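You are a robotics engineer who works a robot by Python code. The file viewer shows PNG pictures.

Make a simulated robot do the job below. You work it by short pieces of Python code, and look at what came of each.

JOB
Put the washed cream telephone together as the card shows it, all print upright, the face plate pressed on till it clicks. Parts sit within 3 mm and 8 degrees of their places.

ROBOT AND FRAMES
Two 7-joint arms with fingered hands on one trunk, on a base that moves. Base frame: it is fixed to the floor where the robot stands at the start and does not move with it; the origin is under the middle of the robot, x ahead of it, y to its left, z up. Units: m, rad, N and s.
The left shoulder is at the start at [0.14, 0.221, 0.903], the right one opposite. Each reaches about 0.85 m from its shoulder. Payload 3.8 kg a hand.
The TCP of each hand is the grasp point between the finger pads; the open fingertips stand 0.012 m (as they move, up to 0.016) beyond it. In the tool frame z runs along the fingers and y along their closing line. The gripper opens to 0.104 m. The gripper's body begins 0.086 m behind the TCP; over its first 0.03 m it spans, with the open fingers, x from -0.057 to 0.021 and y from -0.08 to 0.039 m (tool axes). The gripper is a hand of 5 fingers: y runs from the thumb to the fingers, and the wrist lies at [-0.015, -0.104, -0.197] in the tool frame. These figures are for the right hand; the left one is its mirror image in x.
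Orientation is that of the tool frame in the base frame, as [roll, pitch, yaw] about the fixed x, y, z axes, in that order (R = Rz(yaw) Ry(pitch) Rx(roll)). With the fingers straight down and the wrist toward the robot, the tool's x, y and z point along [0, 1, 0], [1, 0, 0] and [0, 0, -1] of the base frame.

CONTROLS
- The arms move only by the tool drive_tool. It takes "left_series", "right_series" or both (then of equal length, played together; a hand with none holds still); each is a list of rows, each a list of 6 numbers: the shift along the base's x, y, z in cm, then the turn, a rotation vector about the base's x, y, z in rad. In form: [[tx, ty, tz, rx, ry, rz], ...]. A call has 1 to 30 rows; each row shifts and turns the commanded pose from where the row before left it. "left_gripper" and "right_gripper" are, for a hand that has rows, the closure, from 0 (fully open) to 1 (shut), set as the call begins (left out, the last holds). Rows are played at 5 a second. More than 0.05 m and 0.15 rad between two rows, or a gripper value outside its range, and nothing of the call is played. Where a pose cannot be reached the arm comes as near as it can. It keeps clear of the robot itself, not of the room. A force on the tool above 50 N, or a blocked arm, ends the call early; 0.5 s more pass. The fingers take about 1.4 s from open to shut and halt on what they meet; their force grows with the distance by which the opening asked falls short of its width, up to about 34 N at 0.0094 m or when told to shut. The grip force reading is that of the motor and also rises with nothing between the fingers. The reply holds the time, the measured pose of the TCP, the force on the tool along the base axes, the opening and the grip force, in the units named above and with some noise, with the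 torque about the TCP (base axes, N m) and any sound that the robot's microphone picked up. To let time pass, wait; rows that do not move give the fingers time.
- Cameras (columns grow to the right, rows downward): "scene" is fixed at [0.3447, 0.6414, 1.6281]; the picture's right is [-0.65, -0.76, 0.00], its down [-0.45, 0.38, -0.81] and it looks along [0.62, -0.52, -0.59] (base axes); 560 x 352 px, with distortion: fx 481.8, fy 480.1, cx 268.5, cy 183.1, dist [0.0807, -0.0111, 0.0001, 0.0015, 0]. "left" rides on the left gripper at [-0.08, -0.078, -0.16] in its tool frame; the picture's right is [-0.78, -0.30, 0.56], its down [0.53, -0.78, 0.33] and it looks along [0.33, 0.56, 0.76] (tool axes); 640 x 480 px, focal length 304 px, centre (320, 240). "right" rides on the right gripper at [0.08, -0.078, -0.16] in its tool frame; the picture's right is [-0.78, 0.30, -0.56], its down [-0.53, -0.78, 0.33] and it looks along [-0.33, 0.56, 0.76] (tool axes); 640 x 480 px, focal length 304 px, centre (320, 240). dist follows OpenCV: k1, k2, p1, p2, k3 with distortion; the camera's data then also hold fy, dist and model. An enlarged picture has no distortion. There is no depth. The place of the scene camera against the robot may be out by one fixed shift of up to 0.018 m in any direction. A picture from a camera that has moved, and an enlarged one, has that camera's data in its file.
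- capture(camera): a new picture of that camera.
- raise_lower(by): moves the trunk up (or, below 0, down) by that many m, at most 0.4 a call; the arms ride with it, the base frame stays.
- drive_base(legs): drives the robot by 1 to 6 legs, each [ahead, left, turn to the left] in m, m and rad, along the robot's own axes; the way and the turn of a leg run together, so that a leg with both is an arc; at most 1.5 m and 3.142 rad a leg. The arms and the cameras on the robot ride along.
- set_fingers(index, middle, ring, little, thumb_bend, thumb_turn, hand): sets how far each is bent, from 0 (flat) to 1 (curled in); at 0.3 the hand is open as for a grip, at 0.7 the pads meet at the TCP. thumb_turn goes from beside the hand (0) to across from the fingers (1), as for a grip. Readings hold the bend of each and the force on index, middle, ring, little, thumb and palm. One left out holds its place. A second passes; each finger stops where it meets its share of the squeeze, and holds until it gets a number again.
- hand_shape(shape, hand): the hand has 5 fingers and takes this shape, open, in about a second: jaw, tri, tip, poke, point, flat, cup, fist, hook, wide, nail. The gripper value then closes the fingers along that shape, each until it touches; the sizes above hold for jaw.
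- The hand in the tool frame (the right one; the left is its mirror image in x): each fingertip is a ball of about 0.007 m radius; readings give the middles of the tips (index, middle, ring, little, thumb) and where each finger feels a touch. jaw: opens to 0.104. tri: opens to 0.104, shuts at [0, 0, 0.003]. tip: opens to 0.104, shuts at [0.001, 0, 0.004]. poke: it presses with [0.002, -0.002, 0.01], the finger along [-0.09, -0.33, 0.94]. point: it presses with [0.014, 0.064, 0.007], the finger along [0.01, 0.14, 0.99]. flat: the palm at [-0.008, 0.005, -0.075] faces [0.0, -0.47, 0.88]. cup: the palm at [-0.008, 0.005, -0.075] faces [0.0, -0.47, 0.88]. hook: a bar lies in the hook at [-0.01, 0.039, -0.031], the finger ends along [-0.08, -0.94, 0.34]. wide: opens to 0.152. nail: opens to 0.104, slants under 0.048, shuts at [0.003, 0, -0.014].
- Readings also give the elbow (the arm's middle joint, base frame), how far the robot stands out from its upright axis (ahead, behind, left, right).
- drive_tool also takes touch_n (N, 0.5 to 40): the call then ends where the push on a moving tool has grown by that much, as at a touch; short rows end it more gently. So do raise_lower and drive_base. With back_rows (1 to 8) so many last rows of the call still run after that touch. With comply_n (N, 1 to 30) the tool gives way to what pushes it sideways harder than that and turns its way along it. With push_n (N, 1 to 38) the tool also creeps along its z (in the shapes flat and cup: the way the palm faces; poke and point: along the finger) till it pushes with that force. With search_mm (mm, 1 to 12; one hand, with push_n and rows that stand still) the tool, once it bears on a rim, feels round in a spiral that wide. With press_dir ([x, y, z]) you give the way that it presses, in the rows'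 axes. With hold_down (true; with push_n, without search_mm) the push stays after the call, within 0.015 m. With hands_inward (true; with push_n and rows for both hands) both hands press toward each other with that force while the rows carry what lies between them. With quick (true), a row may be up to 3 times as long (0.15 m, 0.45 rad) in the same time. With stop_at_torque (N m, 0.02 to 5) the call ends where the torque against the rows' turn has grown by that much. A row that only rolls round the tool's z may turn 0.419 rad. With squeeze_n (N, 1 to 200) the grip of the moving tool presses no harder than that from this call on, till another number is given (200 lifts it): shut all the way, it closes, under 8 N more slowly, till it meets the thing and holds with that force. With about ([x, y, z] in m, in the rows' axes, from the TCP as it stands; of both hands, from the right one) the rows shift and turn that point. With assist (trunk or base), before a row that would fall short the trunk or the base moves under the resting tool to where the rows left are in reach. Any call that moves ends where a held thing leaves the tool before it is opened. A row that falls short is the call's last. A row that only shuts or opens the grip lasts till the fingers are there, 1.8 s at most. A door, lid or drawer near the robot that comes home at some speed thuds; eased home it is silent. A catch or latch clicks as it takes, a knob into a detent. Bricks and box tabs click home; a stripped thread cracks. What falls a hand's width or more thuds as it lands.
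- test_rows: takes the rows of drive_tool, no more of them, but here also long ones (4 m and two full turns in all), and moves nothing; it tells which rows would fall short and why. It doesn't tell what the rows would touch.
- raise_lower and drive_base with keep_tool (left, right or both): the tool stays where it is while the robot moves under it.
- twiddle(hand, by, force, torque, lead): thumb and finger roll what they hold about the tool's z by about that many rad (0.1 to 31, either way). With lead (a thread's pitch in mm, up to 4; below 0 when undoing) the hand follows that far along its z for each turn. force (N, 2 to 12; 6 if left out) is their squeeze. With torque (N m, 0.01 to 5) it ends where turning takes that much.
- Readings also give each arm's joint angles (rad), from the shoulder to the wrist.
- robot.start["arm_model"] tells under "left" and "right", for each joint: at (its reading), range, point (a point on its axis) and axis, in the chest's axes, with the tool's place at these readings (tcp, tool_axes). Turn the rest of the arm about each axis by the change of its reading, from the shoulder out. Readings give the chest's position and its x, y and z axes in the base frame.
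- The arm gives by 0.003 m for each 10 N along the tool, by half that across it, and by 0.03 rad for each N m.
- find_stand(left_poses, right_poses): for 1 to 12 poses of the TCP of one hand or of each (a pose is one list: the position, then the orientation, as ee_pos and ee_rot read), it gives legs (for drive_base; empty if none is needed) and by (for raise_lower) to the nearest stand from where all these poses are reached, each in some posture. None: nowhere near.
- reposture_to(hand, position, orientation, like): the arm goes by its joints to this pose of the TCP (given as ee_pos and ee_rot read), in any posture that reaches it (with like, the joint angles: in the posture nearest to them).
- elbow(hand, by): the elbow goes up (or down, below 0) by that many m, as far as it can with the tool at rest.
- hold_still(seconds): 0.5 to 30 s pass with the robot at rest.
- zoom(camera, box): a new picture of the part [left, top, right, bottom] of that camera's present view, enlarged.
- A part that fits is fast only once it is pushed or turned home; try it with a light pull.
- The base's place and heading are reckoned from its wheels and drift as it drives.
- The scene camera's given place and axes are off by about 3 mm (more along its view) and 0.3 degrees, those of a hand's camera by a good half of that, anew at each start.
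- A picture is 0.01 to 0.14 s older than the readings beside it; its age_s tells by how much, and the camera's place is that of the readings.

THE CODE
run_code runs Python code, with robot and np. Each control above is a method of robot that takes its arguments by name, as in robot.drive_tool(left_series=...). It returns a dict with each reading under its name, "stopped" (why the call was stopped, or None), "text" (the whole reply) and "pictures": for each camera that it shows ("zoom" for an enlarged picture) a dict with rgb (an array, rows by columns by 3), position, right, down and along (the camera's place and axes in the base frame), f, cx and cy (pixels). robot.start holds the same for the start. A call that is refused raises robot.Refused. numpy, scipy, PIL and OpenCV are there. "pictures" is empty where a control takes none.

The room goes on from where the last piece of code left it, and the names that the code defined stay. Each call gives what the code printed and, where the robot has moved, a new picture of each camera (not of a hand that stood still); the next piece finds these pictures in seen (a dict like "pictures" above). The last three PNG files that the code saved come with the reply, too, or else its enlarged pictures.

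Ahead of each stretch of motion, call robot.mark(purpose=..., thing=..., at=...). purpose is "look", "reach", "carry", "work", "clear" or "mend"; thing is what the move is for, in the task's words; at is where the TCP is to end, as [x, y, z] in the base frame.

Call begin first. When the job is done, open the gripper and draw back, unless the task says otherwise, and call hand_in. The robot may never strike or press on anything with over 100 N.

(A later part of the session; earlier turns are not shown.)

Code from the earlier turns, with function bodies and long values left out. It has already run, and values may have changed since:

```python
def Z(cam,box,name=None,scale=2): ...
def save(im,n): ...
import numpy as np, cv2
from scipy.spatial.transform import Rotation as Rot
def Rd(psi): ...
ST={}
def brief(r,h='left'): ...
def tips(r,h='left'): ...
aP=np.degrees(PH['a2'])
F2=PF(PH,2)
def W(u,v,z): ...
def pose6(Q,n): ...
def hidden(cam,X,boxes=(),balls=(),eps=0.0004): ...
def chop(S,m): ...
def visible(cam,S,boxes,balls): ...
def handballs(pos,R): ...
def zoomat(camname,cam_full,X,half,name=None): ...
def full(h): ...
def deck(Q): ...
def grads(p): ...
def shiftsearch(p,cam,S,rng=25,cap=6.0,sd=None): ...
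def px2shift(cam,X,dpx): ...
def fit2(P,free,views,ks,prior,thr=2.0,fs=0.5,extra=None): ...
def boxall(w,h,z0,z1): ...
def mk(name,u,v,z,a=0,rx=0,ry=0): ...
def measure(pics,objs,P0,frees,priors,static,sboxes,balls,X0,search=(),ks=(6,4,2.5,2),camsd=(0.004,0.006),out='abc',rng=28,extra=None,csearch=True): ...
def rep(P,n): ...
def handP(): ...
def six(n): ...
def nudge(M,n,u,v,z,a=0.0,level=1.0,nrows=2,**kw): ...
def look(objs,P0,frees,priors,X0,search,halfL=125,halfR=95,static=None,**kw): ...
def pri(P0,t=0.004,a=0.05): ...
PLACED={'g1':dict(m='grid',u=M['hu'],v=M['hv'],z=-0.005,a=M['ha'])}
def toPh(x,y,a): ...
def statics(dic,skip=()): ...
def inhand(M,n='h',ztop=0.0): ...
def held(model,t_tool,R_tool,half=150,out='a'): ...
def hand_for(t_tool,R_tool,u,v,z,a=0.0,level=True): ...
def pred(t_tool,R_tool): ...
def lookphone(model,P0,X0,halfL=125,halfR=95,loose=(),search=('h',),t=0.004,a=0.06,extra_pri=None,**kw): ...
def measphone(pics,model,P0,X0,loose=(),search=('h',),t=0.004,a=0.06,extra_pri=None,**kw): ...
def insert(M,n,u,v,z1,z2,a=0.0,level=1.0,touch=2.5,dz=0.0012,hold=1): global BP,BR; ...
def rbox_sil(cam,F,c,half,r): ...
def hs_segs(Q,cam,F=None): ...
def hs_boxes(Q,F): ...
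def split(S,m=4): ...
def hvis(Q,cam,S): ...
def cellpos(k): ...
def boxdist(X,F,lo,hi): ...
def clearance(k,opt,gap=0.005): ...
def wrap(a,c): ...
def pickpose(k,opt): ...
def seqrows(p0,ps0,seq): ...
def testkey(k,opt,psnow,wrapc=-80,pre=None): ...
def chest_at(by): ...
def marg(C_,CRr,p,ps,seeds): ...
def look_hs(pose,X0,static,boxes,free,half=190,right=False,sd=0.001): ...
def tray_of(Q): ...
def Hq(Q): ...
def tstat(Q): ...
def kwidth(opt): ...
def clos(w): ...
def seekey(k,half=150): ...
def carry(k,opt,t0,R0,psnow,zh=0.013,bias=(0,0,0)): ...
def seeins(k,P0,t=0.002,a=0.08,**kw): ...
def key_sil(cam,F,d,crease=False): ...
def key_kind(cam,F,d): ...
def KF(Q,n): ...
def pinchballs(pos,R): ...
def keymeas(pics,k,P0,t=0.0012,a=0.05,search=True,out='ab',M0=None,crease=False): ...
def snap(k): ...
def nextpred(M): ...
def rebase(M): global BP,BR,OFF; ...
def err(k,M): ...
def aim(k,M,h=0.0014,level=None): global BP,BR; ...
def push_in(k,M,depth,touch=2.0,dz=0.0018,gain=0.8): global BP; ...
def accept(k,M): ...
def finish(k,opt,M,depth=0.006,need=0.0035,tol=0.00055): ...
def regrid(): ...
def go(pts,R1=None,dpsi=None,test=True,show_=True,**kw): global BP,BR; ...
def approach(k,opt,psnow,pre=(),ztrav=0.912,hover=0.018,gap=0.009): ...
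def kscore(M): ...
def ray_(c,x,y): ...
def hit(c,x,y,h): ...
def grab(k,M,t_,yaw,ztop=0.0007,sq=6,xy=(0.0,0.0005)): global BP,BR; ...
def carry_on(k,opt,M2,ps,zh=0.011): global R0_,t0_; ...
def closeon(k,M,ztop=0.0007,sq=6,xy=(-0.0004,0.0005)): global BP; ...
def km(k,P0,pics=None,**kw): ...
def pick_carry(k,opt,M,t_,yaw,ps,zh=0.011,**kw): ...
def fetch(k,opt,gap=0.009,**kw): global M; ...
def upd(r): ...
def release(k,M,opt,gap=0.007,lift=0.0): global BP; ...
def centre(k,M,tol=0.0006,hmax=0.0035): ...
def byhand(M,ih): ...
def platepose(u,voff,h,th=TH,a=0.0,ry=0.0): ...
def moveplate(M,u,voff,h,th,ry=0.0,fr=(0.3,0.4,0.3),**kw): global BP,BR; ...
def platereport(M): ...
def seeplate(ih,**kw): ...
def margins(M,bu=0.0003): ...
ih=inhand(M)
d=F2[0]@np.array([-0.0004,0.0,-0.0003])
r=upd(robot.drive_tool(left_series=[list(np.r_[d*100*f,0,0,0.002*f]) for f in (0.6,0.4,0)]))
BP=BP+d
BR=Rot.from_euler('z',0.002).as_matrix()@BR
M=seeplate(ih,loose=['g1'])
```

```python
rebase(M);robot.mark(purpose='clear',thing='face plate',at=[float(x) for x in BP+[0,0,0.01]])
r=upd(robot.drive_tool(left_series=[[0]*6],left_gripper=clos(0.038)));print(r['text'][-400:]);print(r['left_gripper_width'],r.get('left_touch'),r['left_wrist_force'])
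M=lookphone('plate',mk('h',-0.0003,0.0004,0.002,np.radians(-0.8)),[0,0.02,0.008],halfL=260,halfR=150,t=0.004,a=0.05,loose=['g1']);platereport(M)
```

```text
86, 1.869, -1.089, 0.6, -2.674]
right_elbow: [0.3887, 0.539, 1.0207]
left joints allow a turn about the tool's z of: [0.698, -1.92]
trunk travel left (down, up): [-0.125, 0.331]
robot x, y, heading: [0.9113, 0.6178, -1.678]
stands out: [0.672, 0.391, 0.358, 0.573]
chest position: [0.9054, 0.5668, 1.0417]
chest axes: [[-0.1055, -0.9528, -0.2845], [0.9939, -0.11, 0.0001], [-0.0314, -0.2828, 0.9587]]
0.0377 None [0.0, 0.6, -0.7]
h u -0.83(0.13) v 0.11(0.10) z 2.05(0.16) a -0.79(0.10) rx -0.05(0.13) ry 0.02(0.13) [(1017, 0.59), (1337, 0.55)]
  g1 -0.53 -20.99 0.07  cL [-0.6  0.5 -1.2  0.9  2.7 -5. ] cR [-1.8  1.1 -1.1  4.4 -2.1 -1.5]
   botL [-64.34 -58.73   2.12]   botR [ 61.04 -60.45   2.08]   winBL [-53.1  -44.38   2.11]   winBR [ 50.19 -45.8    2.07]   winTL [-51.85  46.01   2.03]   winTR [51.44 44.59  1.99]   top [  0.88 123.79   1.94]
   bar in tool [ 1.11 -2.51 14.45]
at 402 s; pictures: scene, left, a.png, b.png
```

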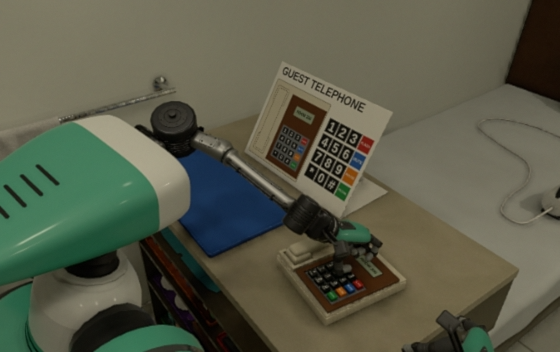

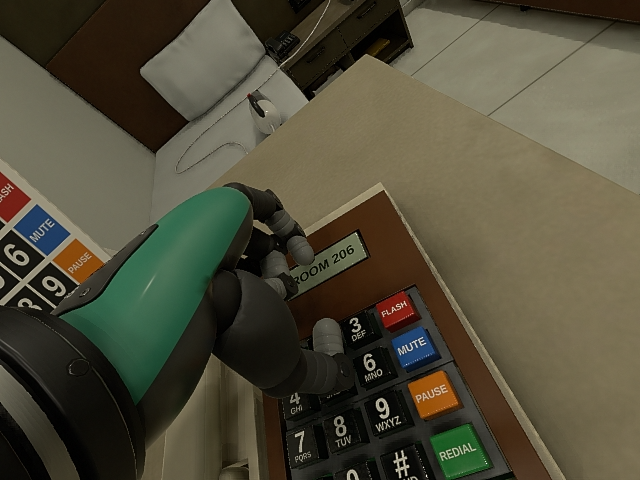

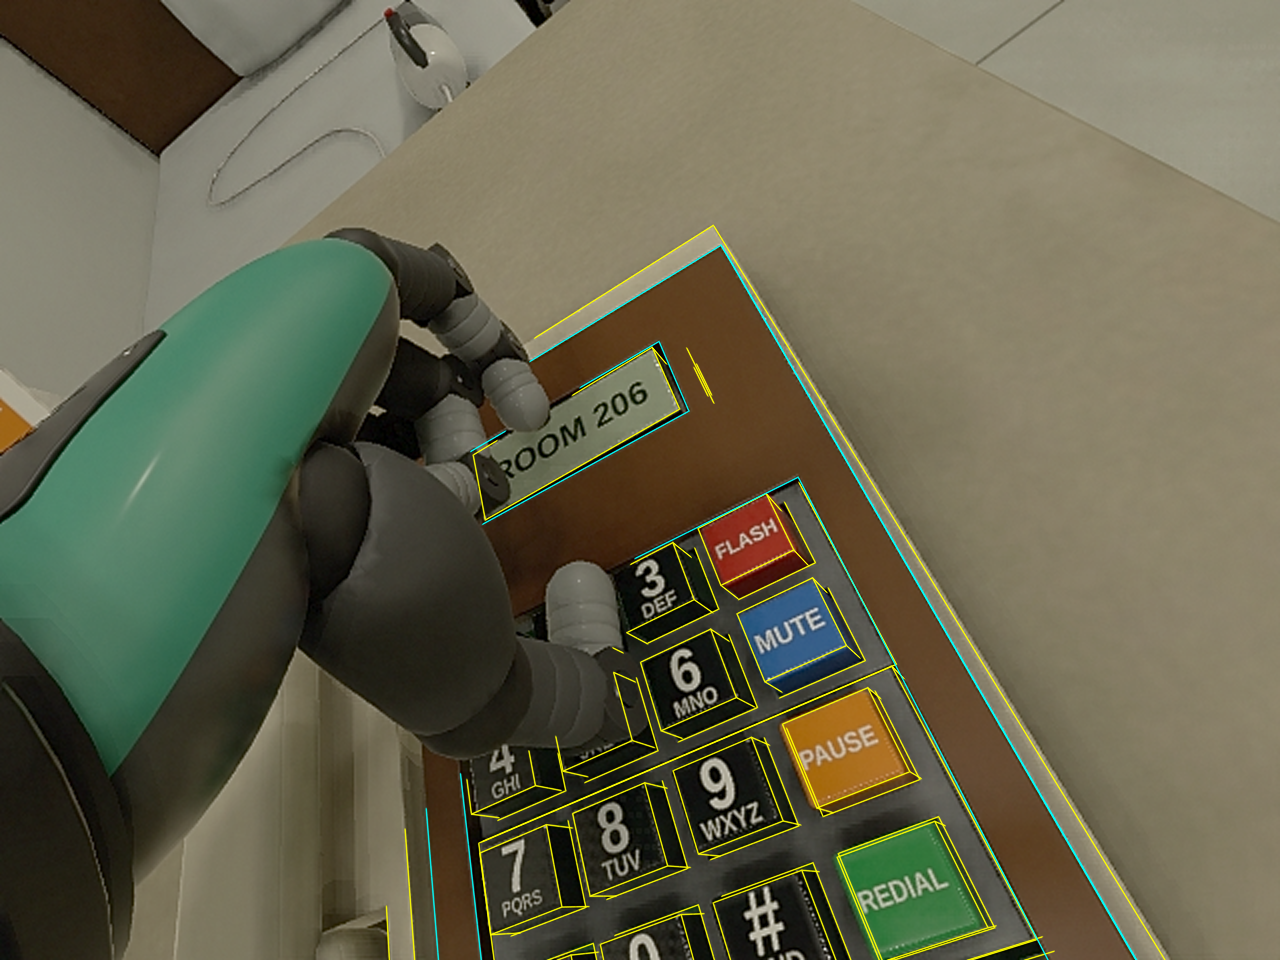

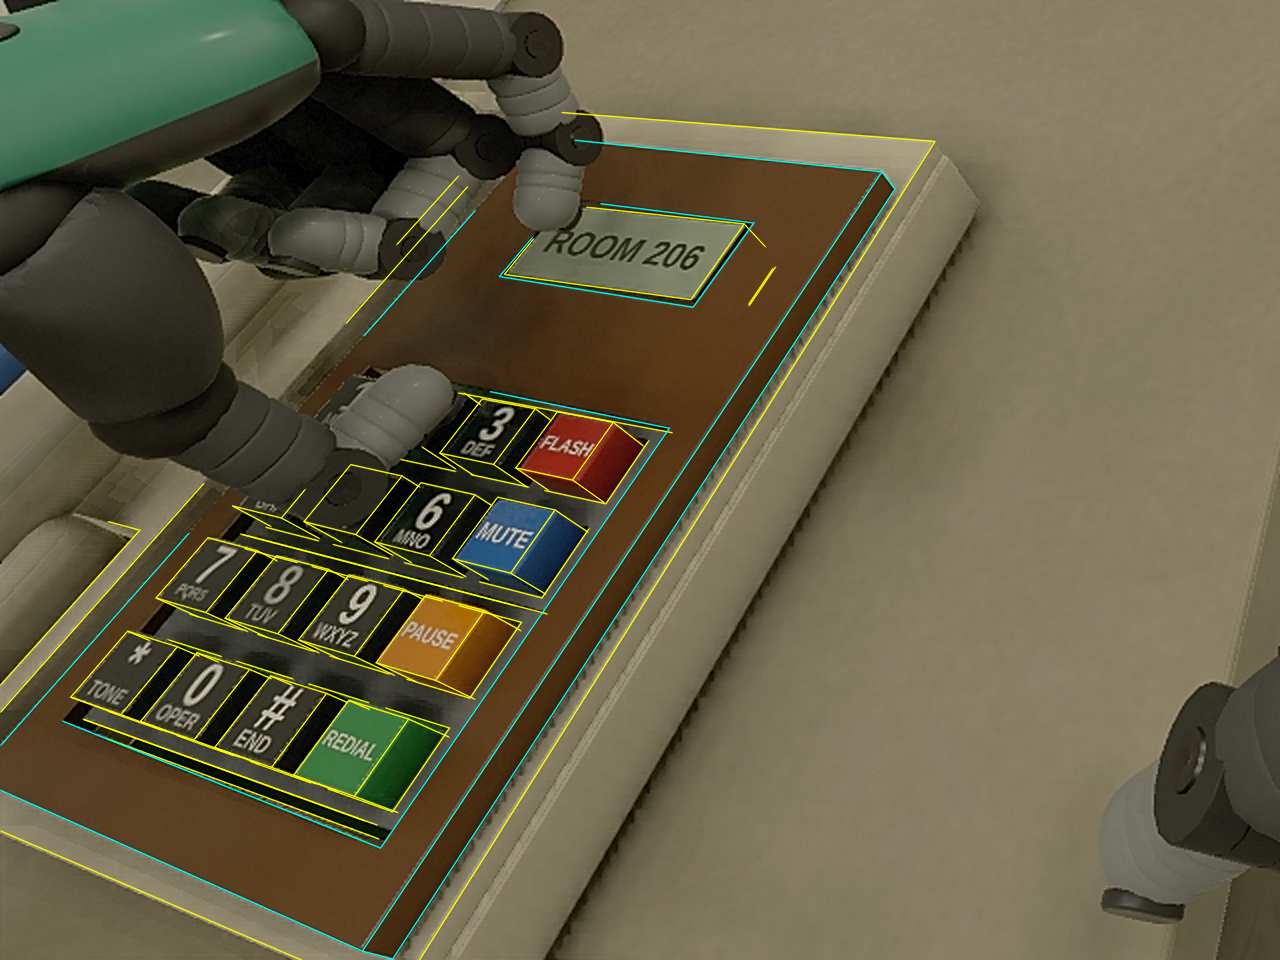

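```python
rebase(M);PLACED['g1'].update(u=M['g1u'],v=M['g1v'],a=M['g1a']);Mrest=M
Rt=Rd(aP)@Rot.from_euler('x',-9,degrees=True).as_matrix();print(BR.round(3),Rt.round(3))
fing=Rt@np.array([0.09,-0.33,0.94]);print('finger dir',fing.round(3))
tipt=np.array([-0.002,-0.002,0.010]);tg=W(0,0.0608,0.038)-Rt@tipt;print(BP,tg)
if fing[2]<-0.96:
    robot.mark(purpose='reach',thing='face plate',at=[float(x) for x in W(0,0.0608,0.009)-Rt@tipt])
    r=go([tg],Rt,vmax=0.012,nmin=4)
    r=upd(robot.hand_shape(shape='poke',hand='left'));brief(r);tips(r)
```

```text
[[ 0.976 -0.182 -0.121]
 [-0.197 -0.972 -0.127]
 [-0.094  0.147 -0.985]] [[ 0.983 -0.182 -0.029]
 [-0.184 -0.971 -0.154]
 [-0.     0.156 -0.988]]
finger dir [ 0.121  0.159 -0.98 ]
[0.7966 0.0136 0.8506] [0.7984 0.0133 0.8821]
rows 4 t 402.8 None [0.7972, 0.0145, 0.8799] psi -100.6 q [2.225, 0.293, -1.89, 1.674, 1.079, -1.15, 1.494] elbow z 1.1249 {}
t 404.4 stop None pos [0.7973, 0.0144, 0.8802] psi -100.6 tilt [-1.83 -8.81] F [-0.2, -0.6, 0.0] w 0.0002 grip 0.0
  q [2.225, 0.291, -1.89, 1.674, 1.079, -1.15, 1.492] elbow [1.1496, 0.2254, 1.1249] chest [0.9054, 0.5669, 1.0417]
  tips [[-0.002, 0.0035, 0.0035], [0.0088, -0.0033, -0.0449], [0.0256, -0.0076, -0.0523], [0.0387, -0.0076, -0.056], [-0.0113, 0.0015, -0.0386]] bend [0.7, 0.92, 0.93, 0.92, 1.0, 0.94] ff [0.0, 0.0, 0.1, 0.0, 0.0, 0.0]
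at 404 s; pictures: scene, left
```

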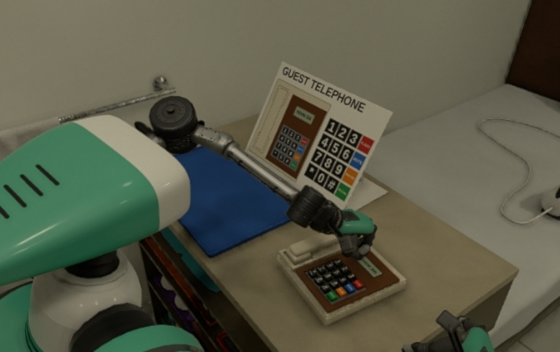

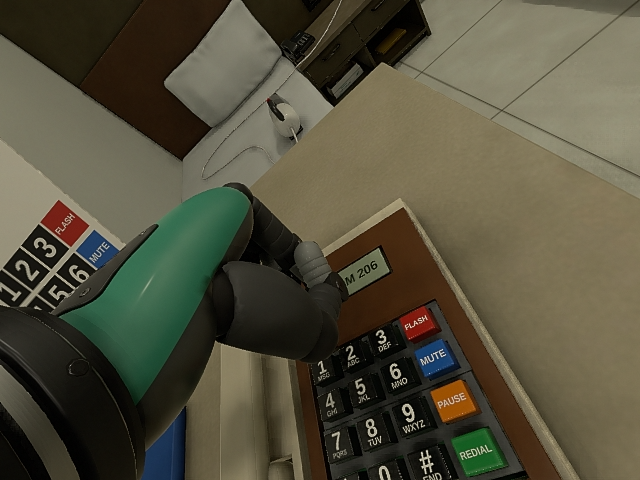

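```python
def said(r):
    print(r['time'],r['stopped'],r['left_ee_pos'],r['left_wrist_force'],r.get('left_mean force'),r.get('left_touch'),r['left_finger forces'])
    for k_,v_ in r.items():
        if k_ not in robot.start and k_!='pictures' and 'allow' not in k_ and 'touch' not in k_ and 'mean' not in k_: print('   >>',k_,v_)
d=F2[0]@np.array([0,-0.004,0])
robot.mark(purpose='work',thing='face plate',at=[float(x) for x in BP+d-[0,0,0.031]])
rows=[[d[0]*50,d[1]*50,-0.5,0,0,0],[d[0]*50,d[1]*50,-0.5,0,0,0]]+[[0,0,-0.5,0,0,0]]*3+[[0,0,-0.2,0,0,0]]*5
r=upd(robot.drive_tool(left_series=rows,touch_n=3));said(r)
if r['stopped']:
    r=upd(robot.drive_tool(left_series=[[0]*6]*5,push_n=15,press_dir=[0,0,-1]));said(r)
    print(r['text'][-500:])
```

```text
406.9 stopped in row 10 (left hand): the force on the tool changed by as much as was asked; the commanded pose now lies on the row's line, as far along as the tool got [0.7986, 0.0176, 0.8506] [0.1, 0.0, -0.1] None None [0.1, 0.0, 0.0, 0.0, 0.1, 0.0]
   >> heard snap
   >> stopped in row 10 (left hand) the force on the tool changed by as much as was asked; the commanded pose now lies on the row's line, as far along as the tool got
408.2 None [0.7985, 0.0173, 0.8492] [0.4, 0.2, 16.4] [0.31, -0.98, 11.91] [[-0.0047, 0.0039, 0.0098], None, None, None, None] [16.4, 0.0, 0.0, 0.0, 0.0, 0.0]
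 [-0.0432, 0.0571, -0.0186], [-0.0005, -0.0584, 0.0018]]
right_joint angles: [1.344, 1.508, -1.089, 1.866, -1.089, 0.597, -2.677]
right_elbow: [0.3879, 0.5396, 1.0215]
left joints allow a turn about the tool's z of: [2.443, -1.745]
trunk travel left (down, up): [-0.125, 0.331]
robot x, y, heading: [0.9113, 0.6178, -1.678]
stands out: [0.648, 0.391, 0.345, 0.573]
chest position: [0.9066, 0.5692, 1.0428]
chest axes: [[-0.1057, -0.954, -0.2806], [0.9939, -0.11, -0.0001], [-0.0308, -0.2789, 0.9598]]
at 408 s; pictures: scene, left
```

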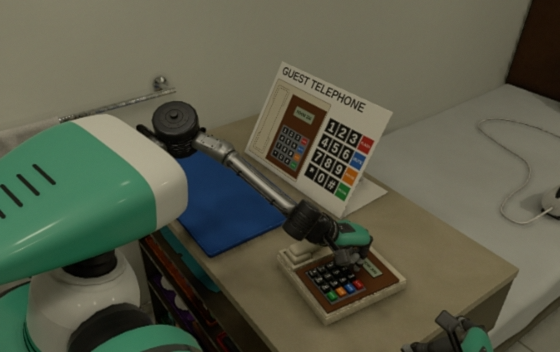

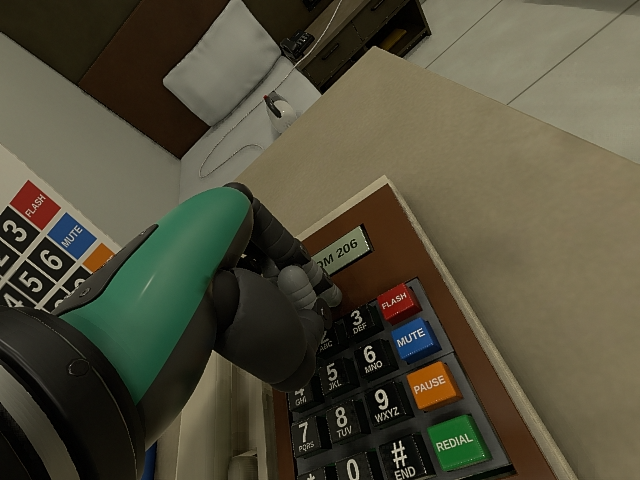

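```python
print(seen['left']['position'],ST['left_ee_pos'])
BP=BP+d+[0,0,ST['left_ee_pos'][2]-0.8802]
M=lookphone('plate',mk('h',-0.0006,0.0001,0.0008,np.radians(-0.5)),[0,0.02,0.008],halfL=260,halfR=150,t=0.003,a=0.04,loose=['g1']);platereport(M)
```

```text
[0.7404 0.1319 0.9956] [0.7985, 0.0173, 0.8492]
h u -0.75(0.15) v -0.18(0.09) z 0.85(0.17) a -0.77(0.11) rx 0.03(0.12) ry 0.00(0.13) [(1053, 0.71), (1469, 0.51)]
  g1 -0.81 -20.97 0.00  cL [-0.7  0.5  0.4 12.3 -6.4  2.5] cR [-2.2 -0.2 -2.3  4.7 -1.1  0.1]
   botL [-64.25 -59.03   0.82]   botR [ 61.14 -60.72   0.81]   winBL [-53.01 -44.68   0.83]   winBR [ 50.28 -46.07   0.82]   winTL [-51.79  45.71   0.88]   winTR [51.5  44.32  0.87]   top [  0.91 123.51   0.91]
   bar in tool [-2.83  0.03 17.44]
at 408 s; pictures: a.png, b.png
```

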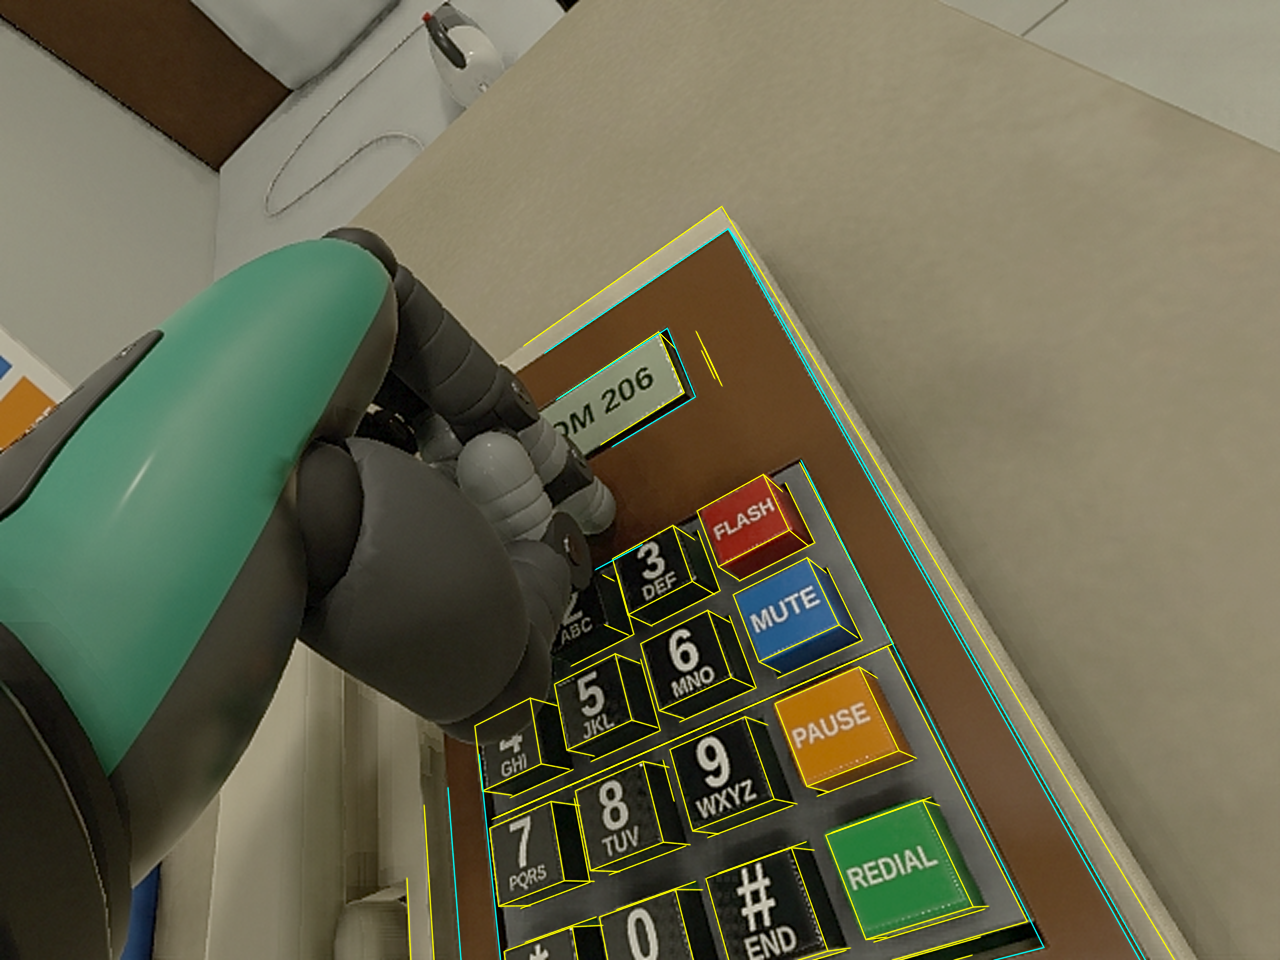

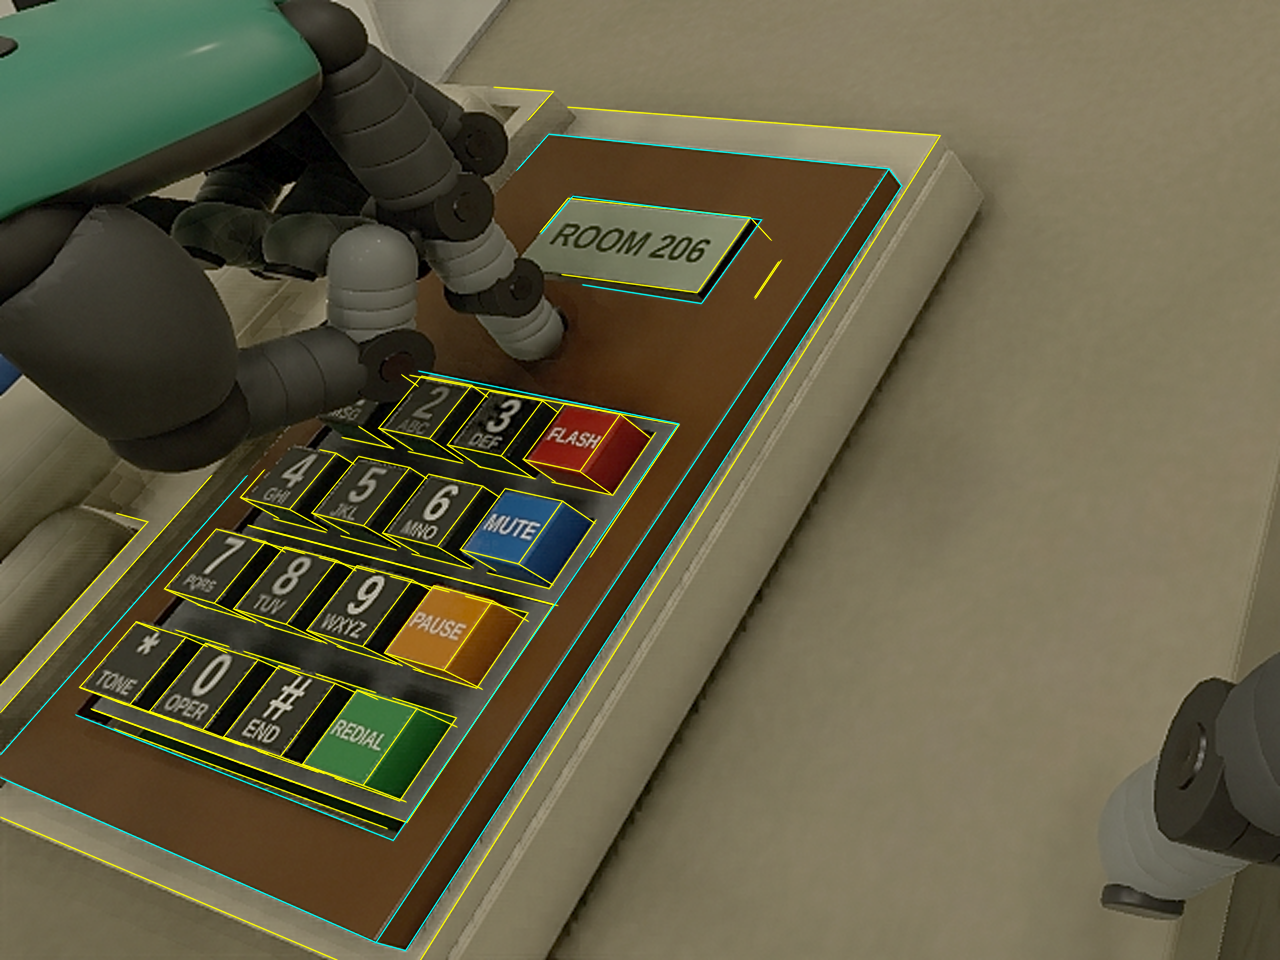

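```python
cR=robot.capture(camera='right')['pictures']['right']
def br(z,g=1.7): return cv2.resize(np.clip(z['rgb'].astype(float)*g,0,255).astype(np.uint8),None,fx=2,fy=2,interpolation=cv2.INTER_CUBIC)
z1=zoomat('right',cR,W(0.06,-0.055,0.004),40);save(br(z1),'a')
z2=zoomat('right',cR,W(0.055,0.112,0.004),32);save(br(z2),'b')
z3=Z('scene',[285,250,385,330],'c')
```

```text
at 408 s; pictures: a.png, b.png, c.png
```

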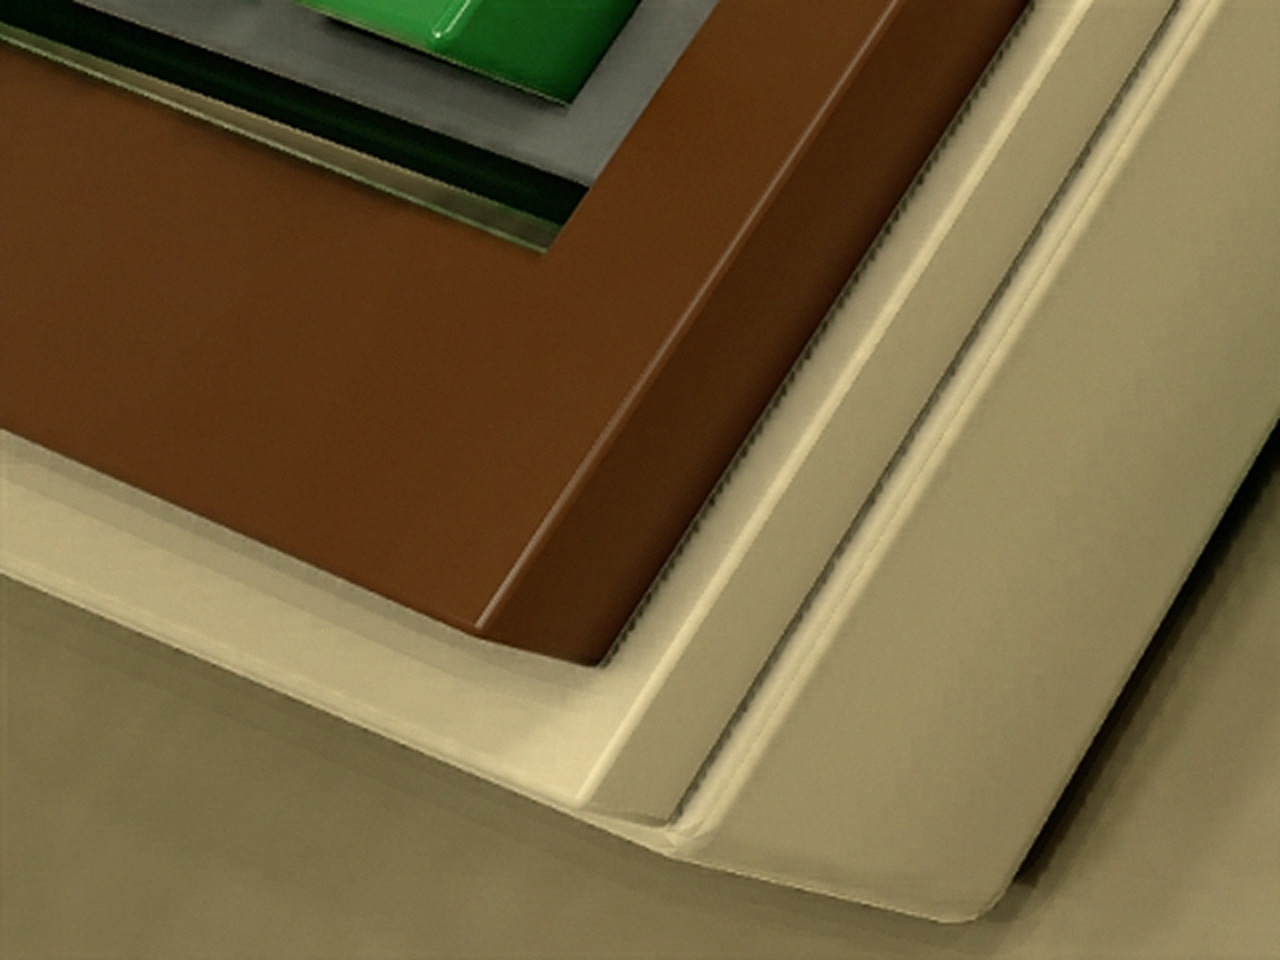

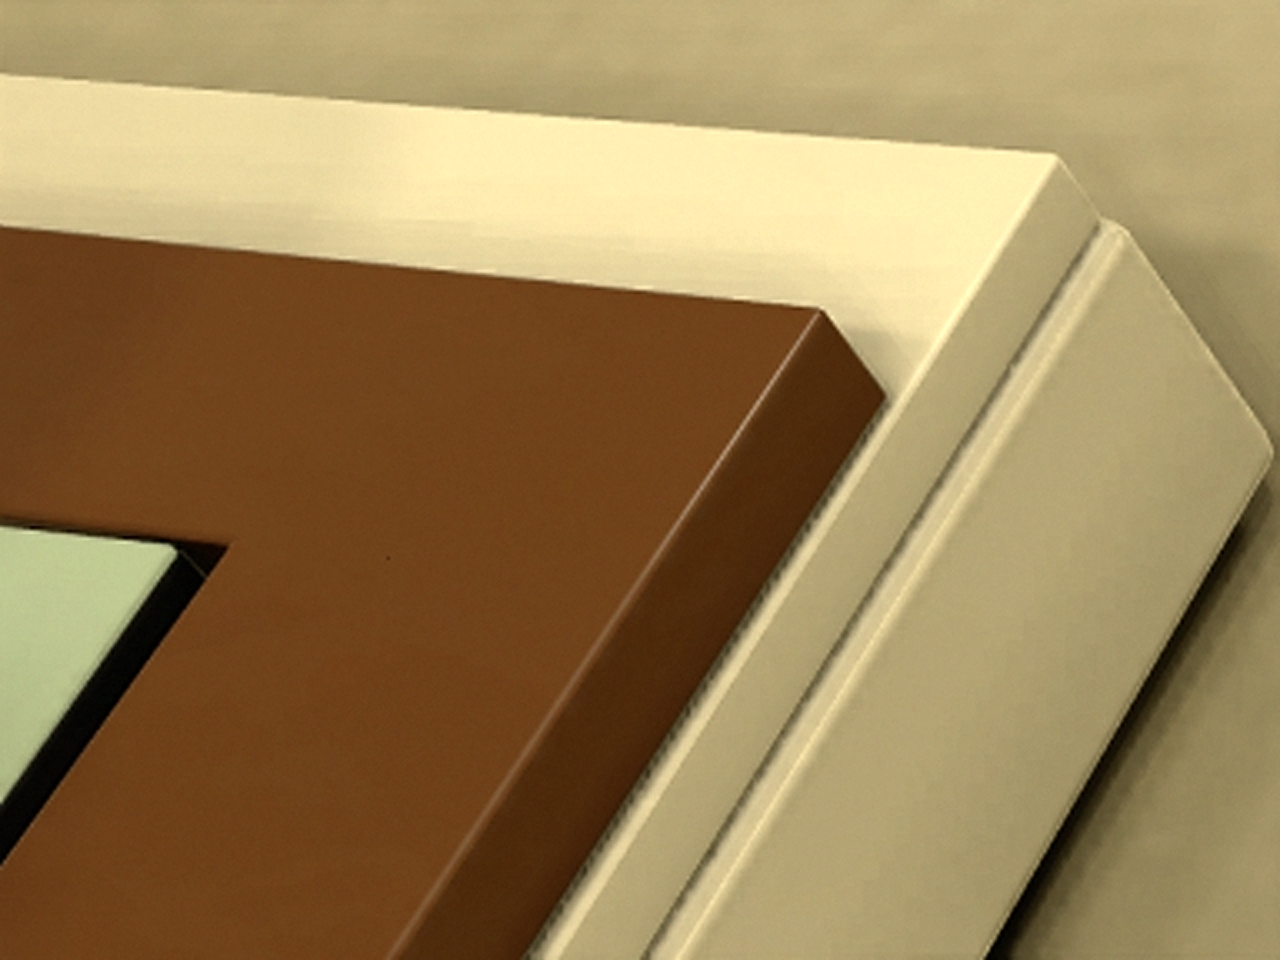

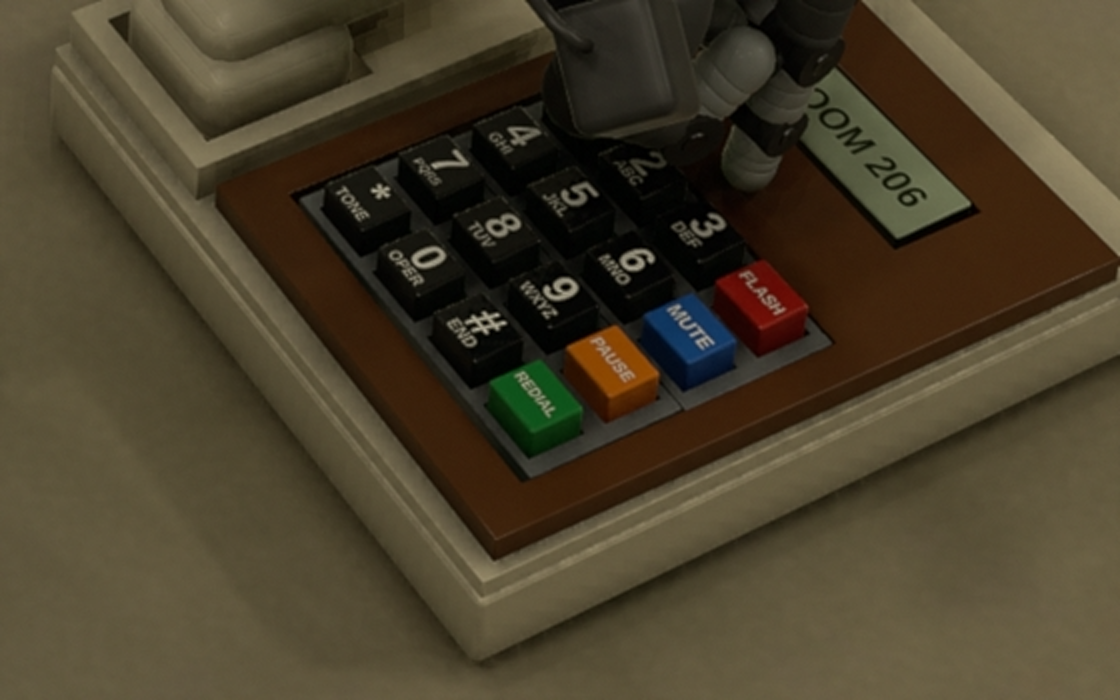

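```python
import inspect
robot.mark(purpose='clear',thing='face plate',at=[0.84,0.12,0.97])
r=go([[BP[0],BP[1],0.93],[0.84,0.12,0.97]])
if r is not None:
    said(r)
    r=upd(robot.hand_shape(shape='jaw',hand='left'))
    said(r); print(r['left_opening'] if 'left_opening' in r else [k for k in r])
```

```text
rows 6 t 409.8 None [0.838, 0.1199, 0.957] psi -100.6 q [2.409, 0.483, -1.759, 2.079, 1.223, -1.363, 1.593] elbow z 1.1723 {}
409.8 None [0.838, 0.1199, 0.957] [0.2, 0.1, 0.1] None None [0.0, 0.1, 0.0, 0.1, 0.0, 0.0]
410.7 None [0.838, 0.1202, 0.957] [0.3, -0.4, -0.6] None None [0.0, 0.0, 0.1, 0.0, 0.0, 0.0]
['stopped', 'text', 'time', 'left_ee_pos', 'left_ee_rot', 'left_wrist_force', 'left_ft_torque', 'left_gripper_width', 'left_grip_force', 'left_shape', 'left_bend', 'left_finger forces', 'left_fingertips', 'left_joint angles', 'left_elbow', 'right_ee_pos', 'right_ee_rot', 'right_wrist_force', 'right_ft_torque', 'right_gripper_width', 'right_grip_force', 'right_shape', 'right_bend', 'right_finger forces', 'right_fingertips', 'right_joint angles', 'right_elbow', 'trunk travel left (down, up)', 'robot x, y, heading', 'stands out', 'chest position', 'chest axes', 'pictures']
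at 411 s; pictures: scene, left
```

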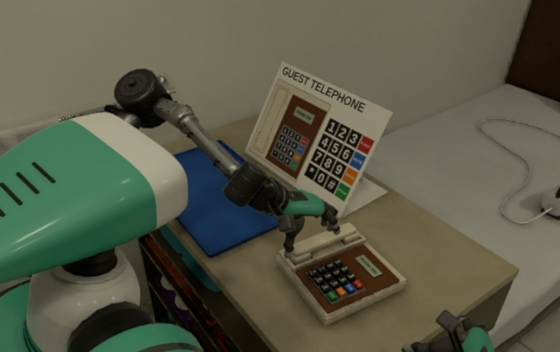

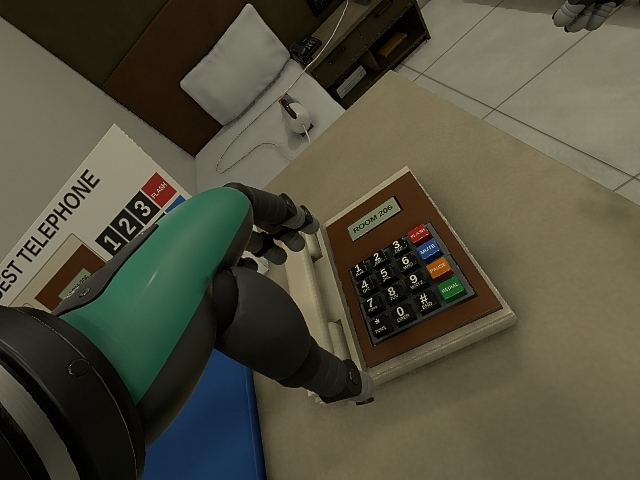

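```python
a=Z('left',(290,150,530,400),'fin_left')
b=Z('scene',(235,55,415,335),'fin_scene')
c=robot.capture(camera='right')['pictures']['right']
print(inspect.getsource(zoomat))
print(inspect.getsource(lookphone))
```

```text
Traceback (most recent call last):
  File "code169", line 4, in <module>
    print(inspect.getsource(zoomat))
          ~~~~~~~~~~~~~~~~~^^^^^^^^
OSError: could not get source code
at 411 s; pictures: fin_left.png, fin_scene.png
```

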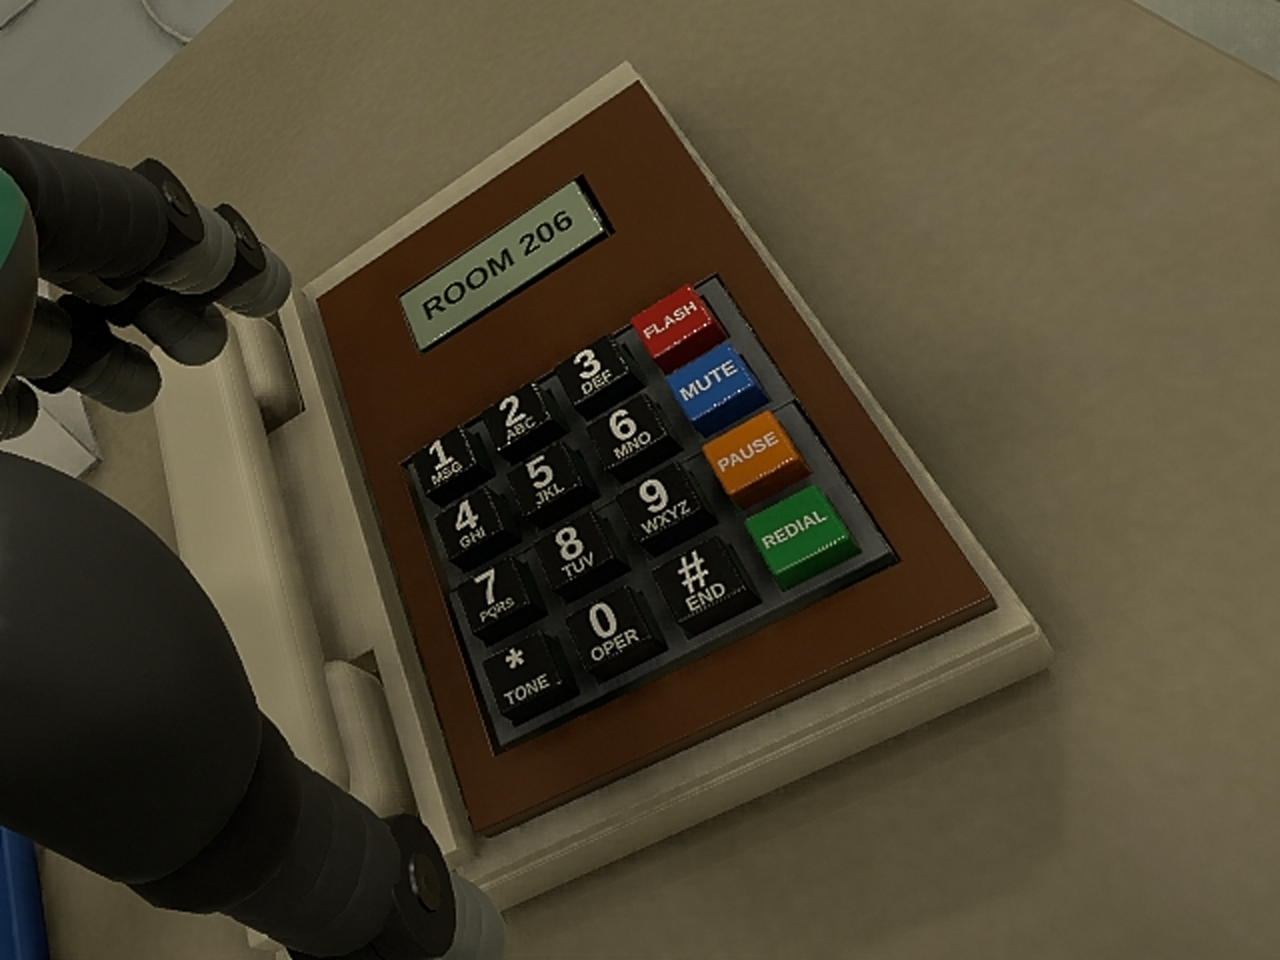

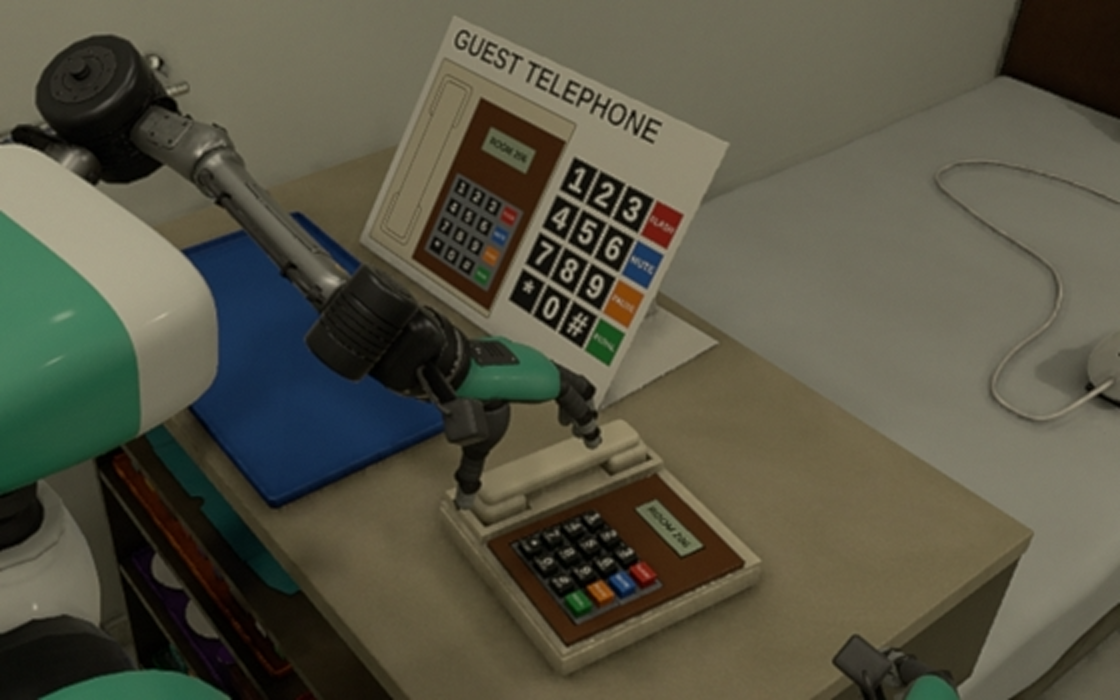

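```python
try:
    out=lookphone('plate',mk('h',-0.0007,-0.0002,0.0008,np.radians(-0.77)),[0,0.02,0.008],halfL=150,halfR=150,loose=['g1'])
    platereport(M)
except Exception as e:
    import traceback; traceback.print_exc()
print(ST['left_fingertips'], ST['left_gripper_width'], ST['right_ee_pos'], ST['right_gripper_width'])
```

```text
h u -0.35(0.10) v -0.19(0.08) z 1.17(0.12) a -0.70(0.08) rx -0.06(0.09) ry 0.07(0.11) [(1586, 0.46), (1592, 0.48)]
  g1 -0.51 -20.95 0.05  cL [  1.2   0.4 -10.2  -0.5  -3.3  -0.7] cR [-0.7 -0.2 -1.7  3.4 -0.5 -1.9]
   botL [-64.25 -59.03   0.82]   botR [ 61.14 -60.72   0.81]   winBL [-53.01 -44.68   0.83]   winBR [ 50.28 -46.07   0.82]   winTL [-51.79  45.71   0.88]   winTR [51.5  44.32  0.87]   top [  0.91 123.51   0.91]
   bar in tool [-24.12  88.62 151.86]
[[-0.0061, 0.0567, 0.0035], [0.0109, 0.0543, 0.0043], [0.026, 0.0506, 0.0006], [0.0441, 0.0465, -0.0153], [-0.0005, -0.0552, 0.0018]] 0.0928 [0.5729, 0.075, 0.9004] 0.1039
at 411 s; pictures: a.png, b.png
```

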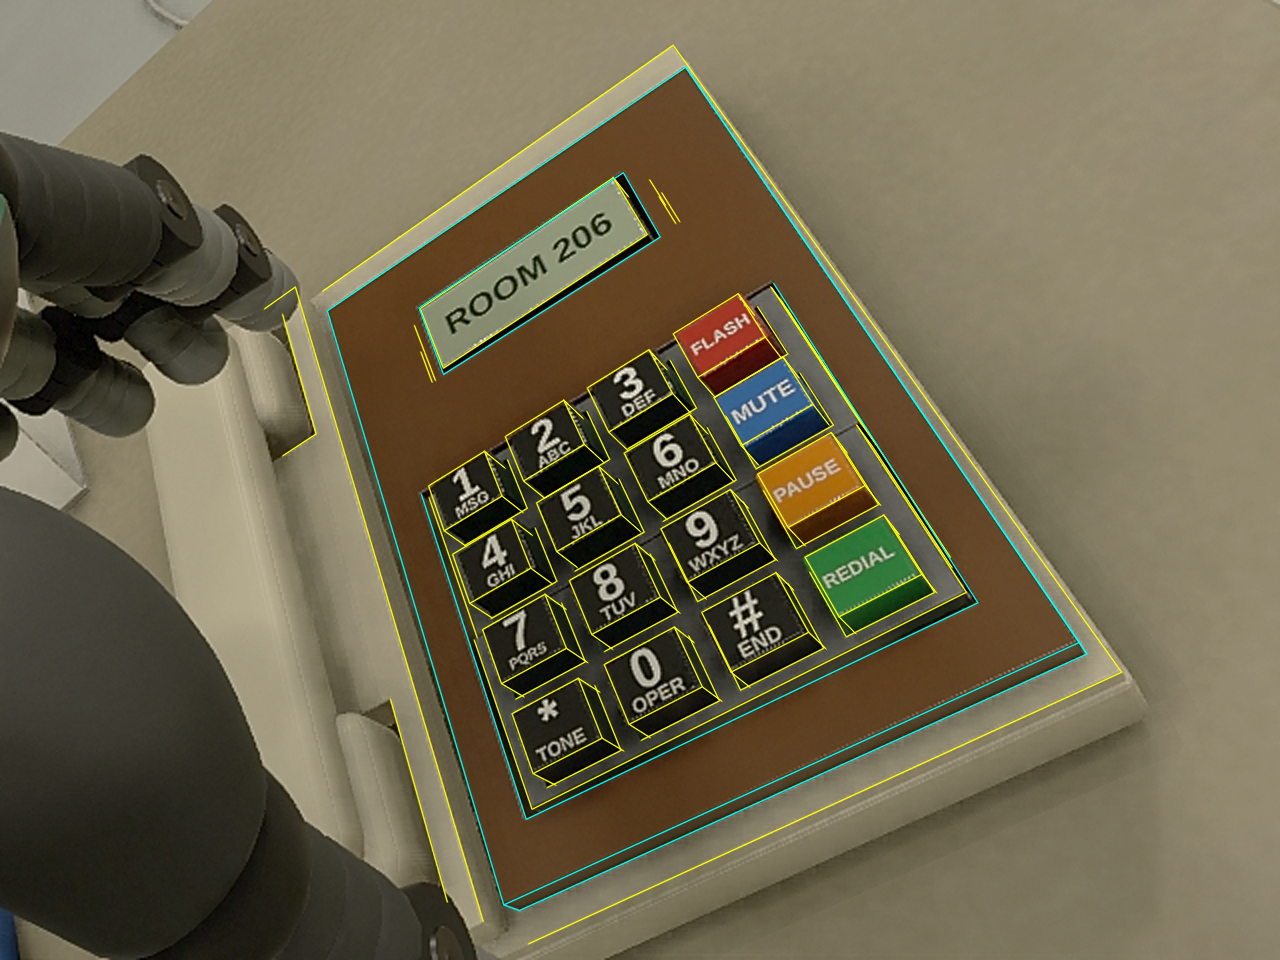

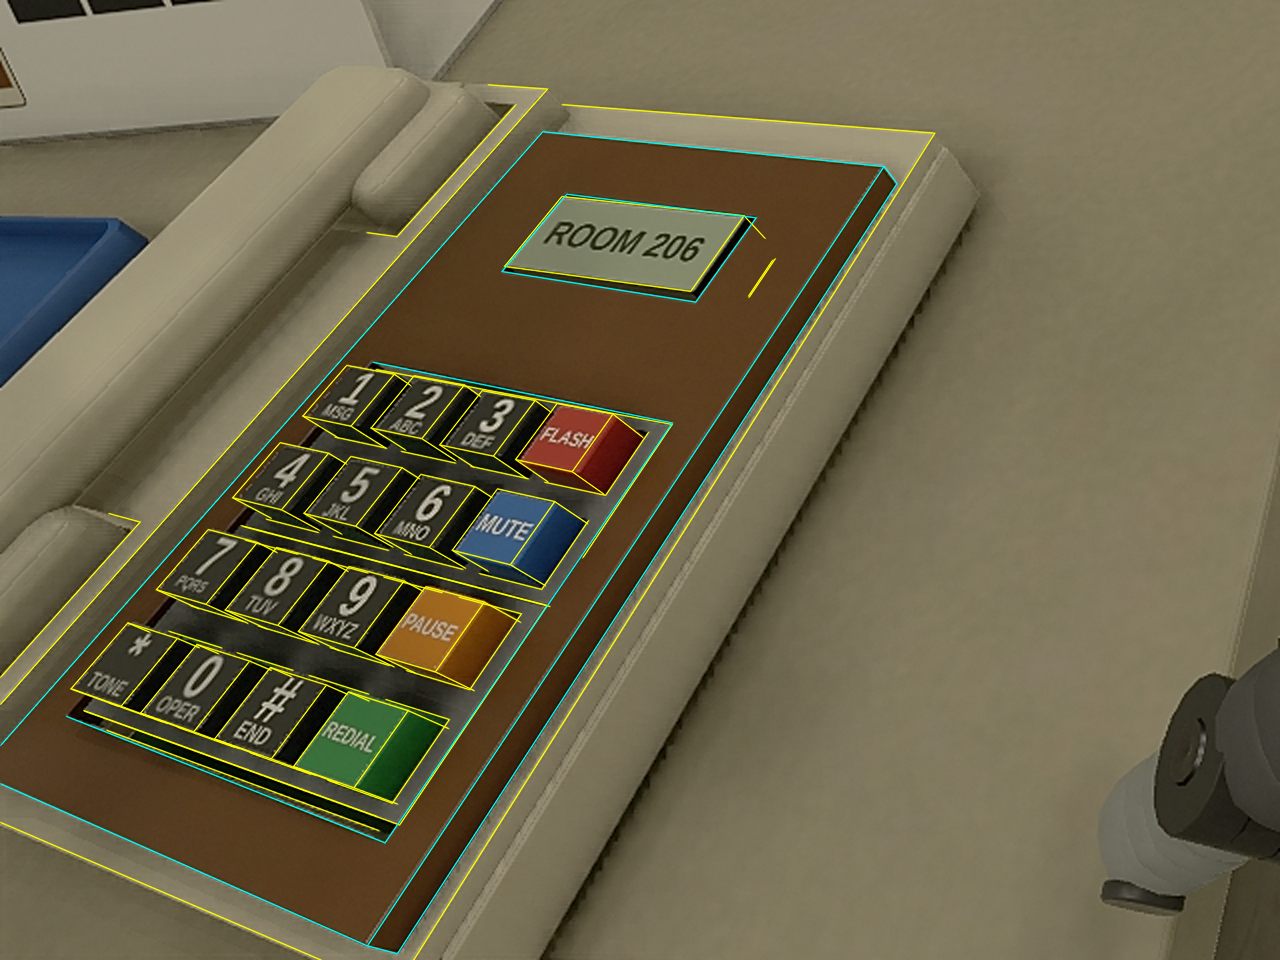

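Request:
hand_in()

```text
Handed in.
```

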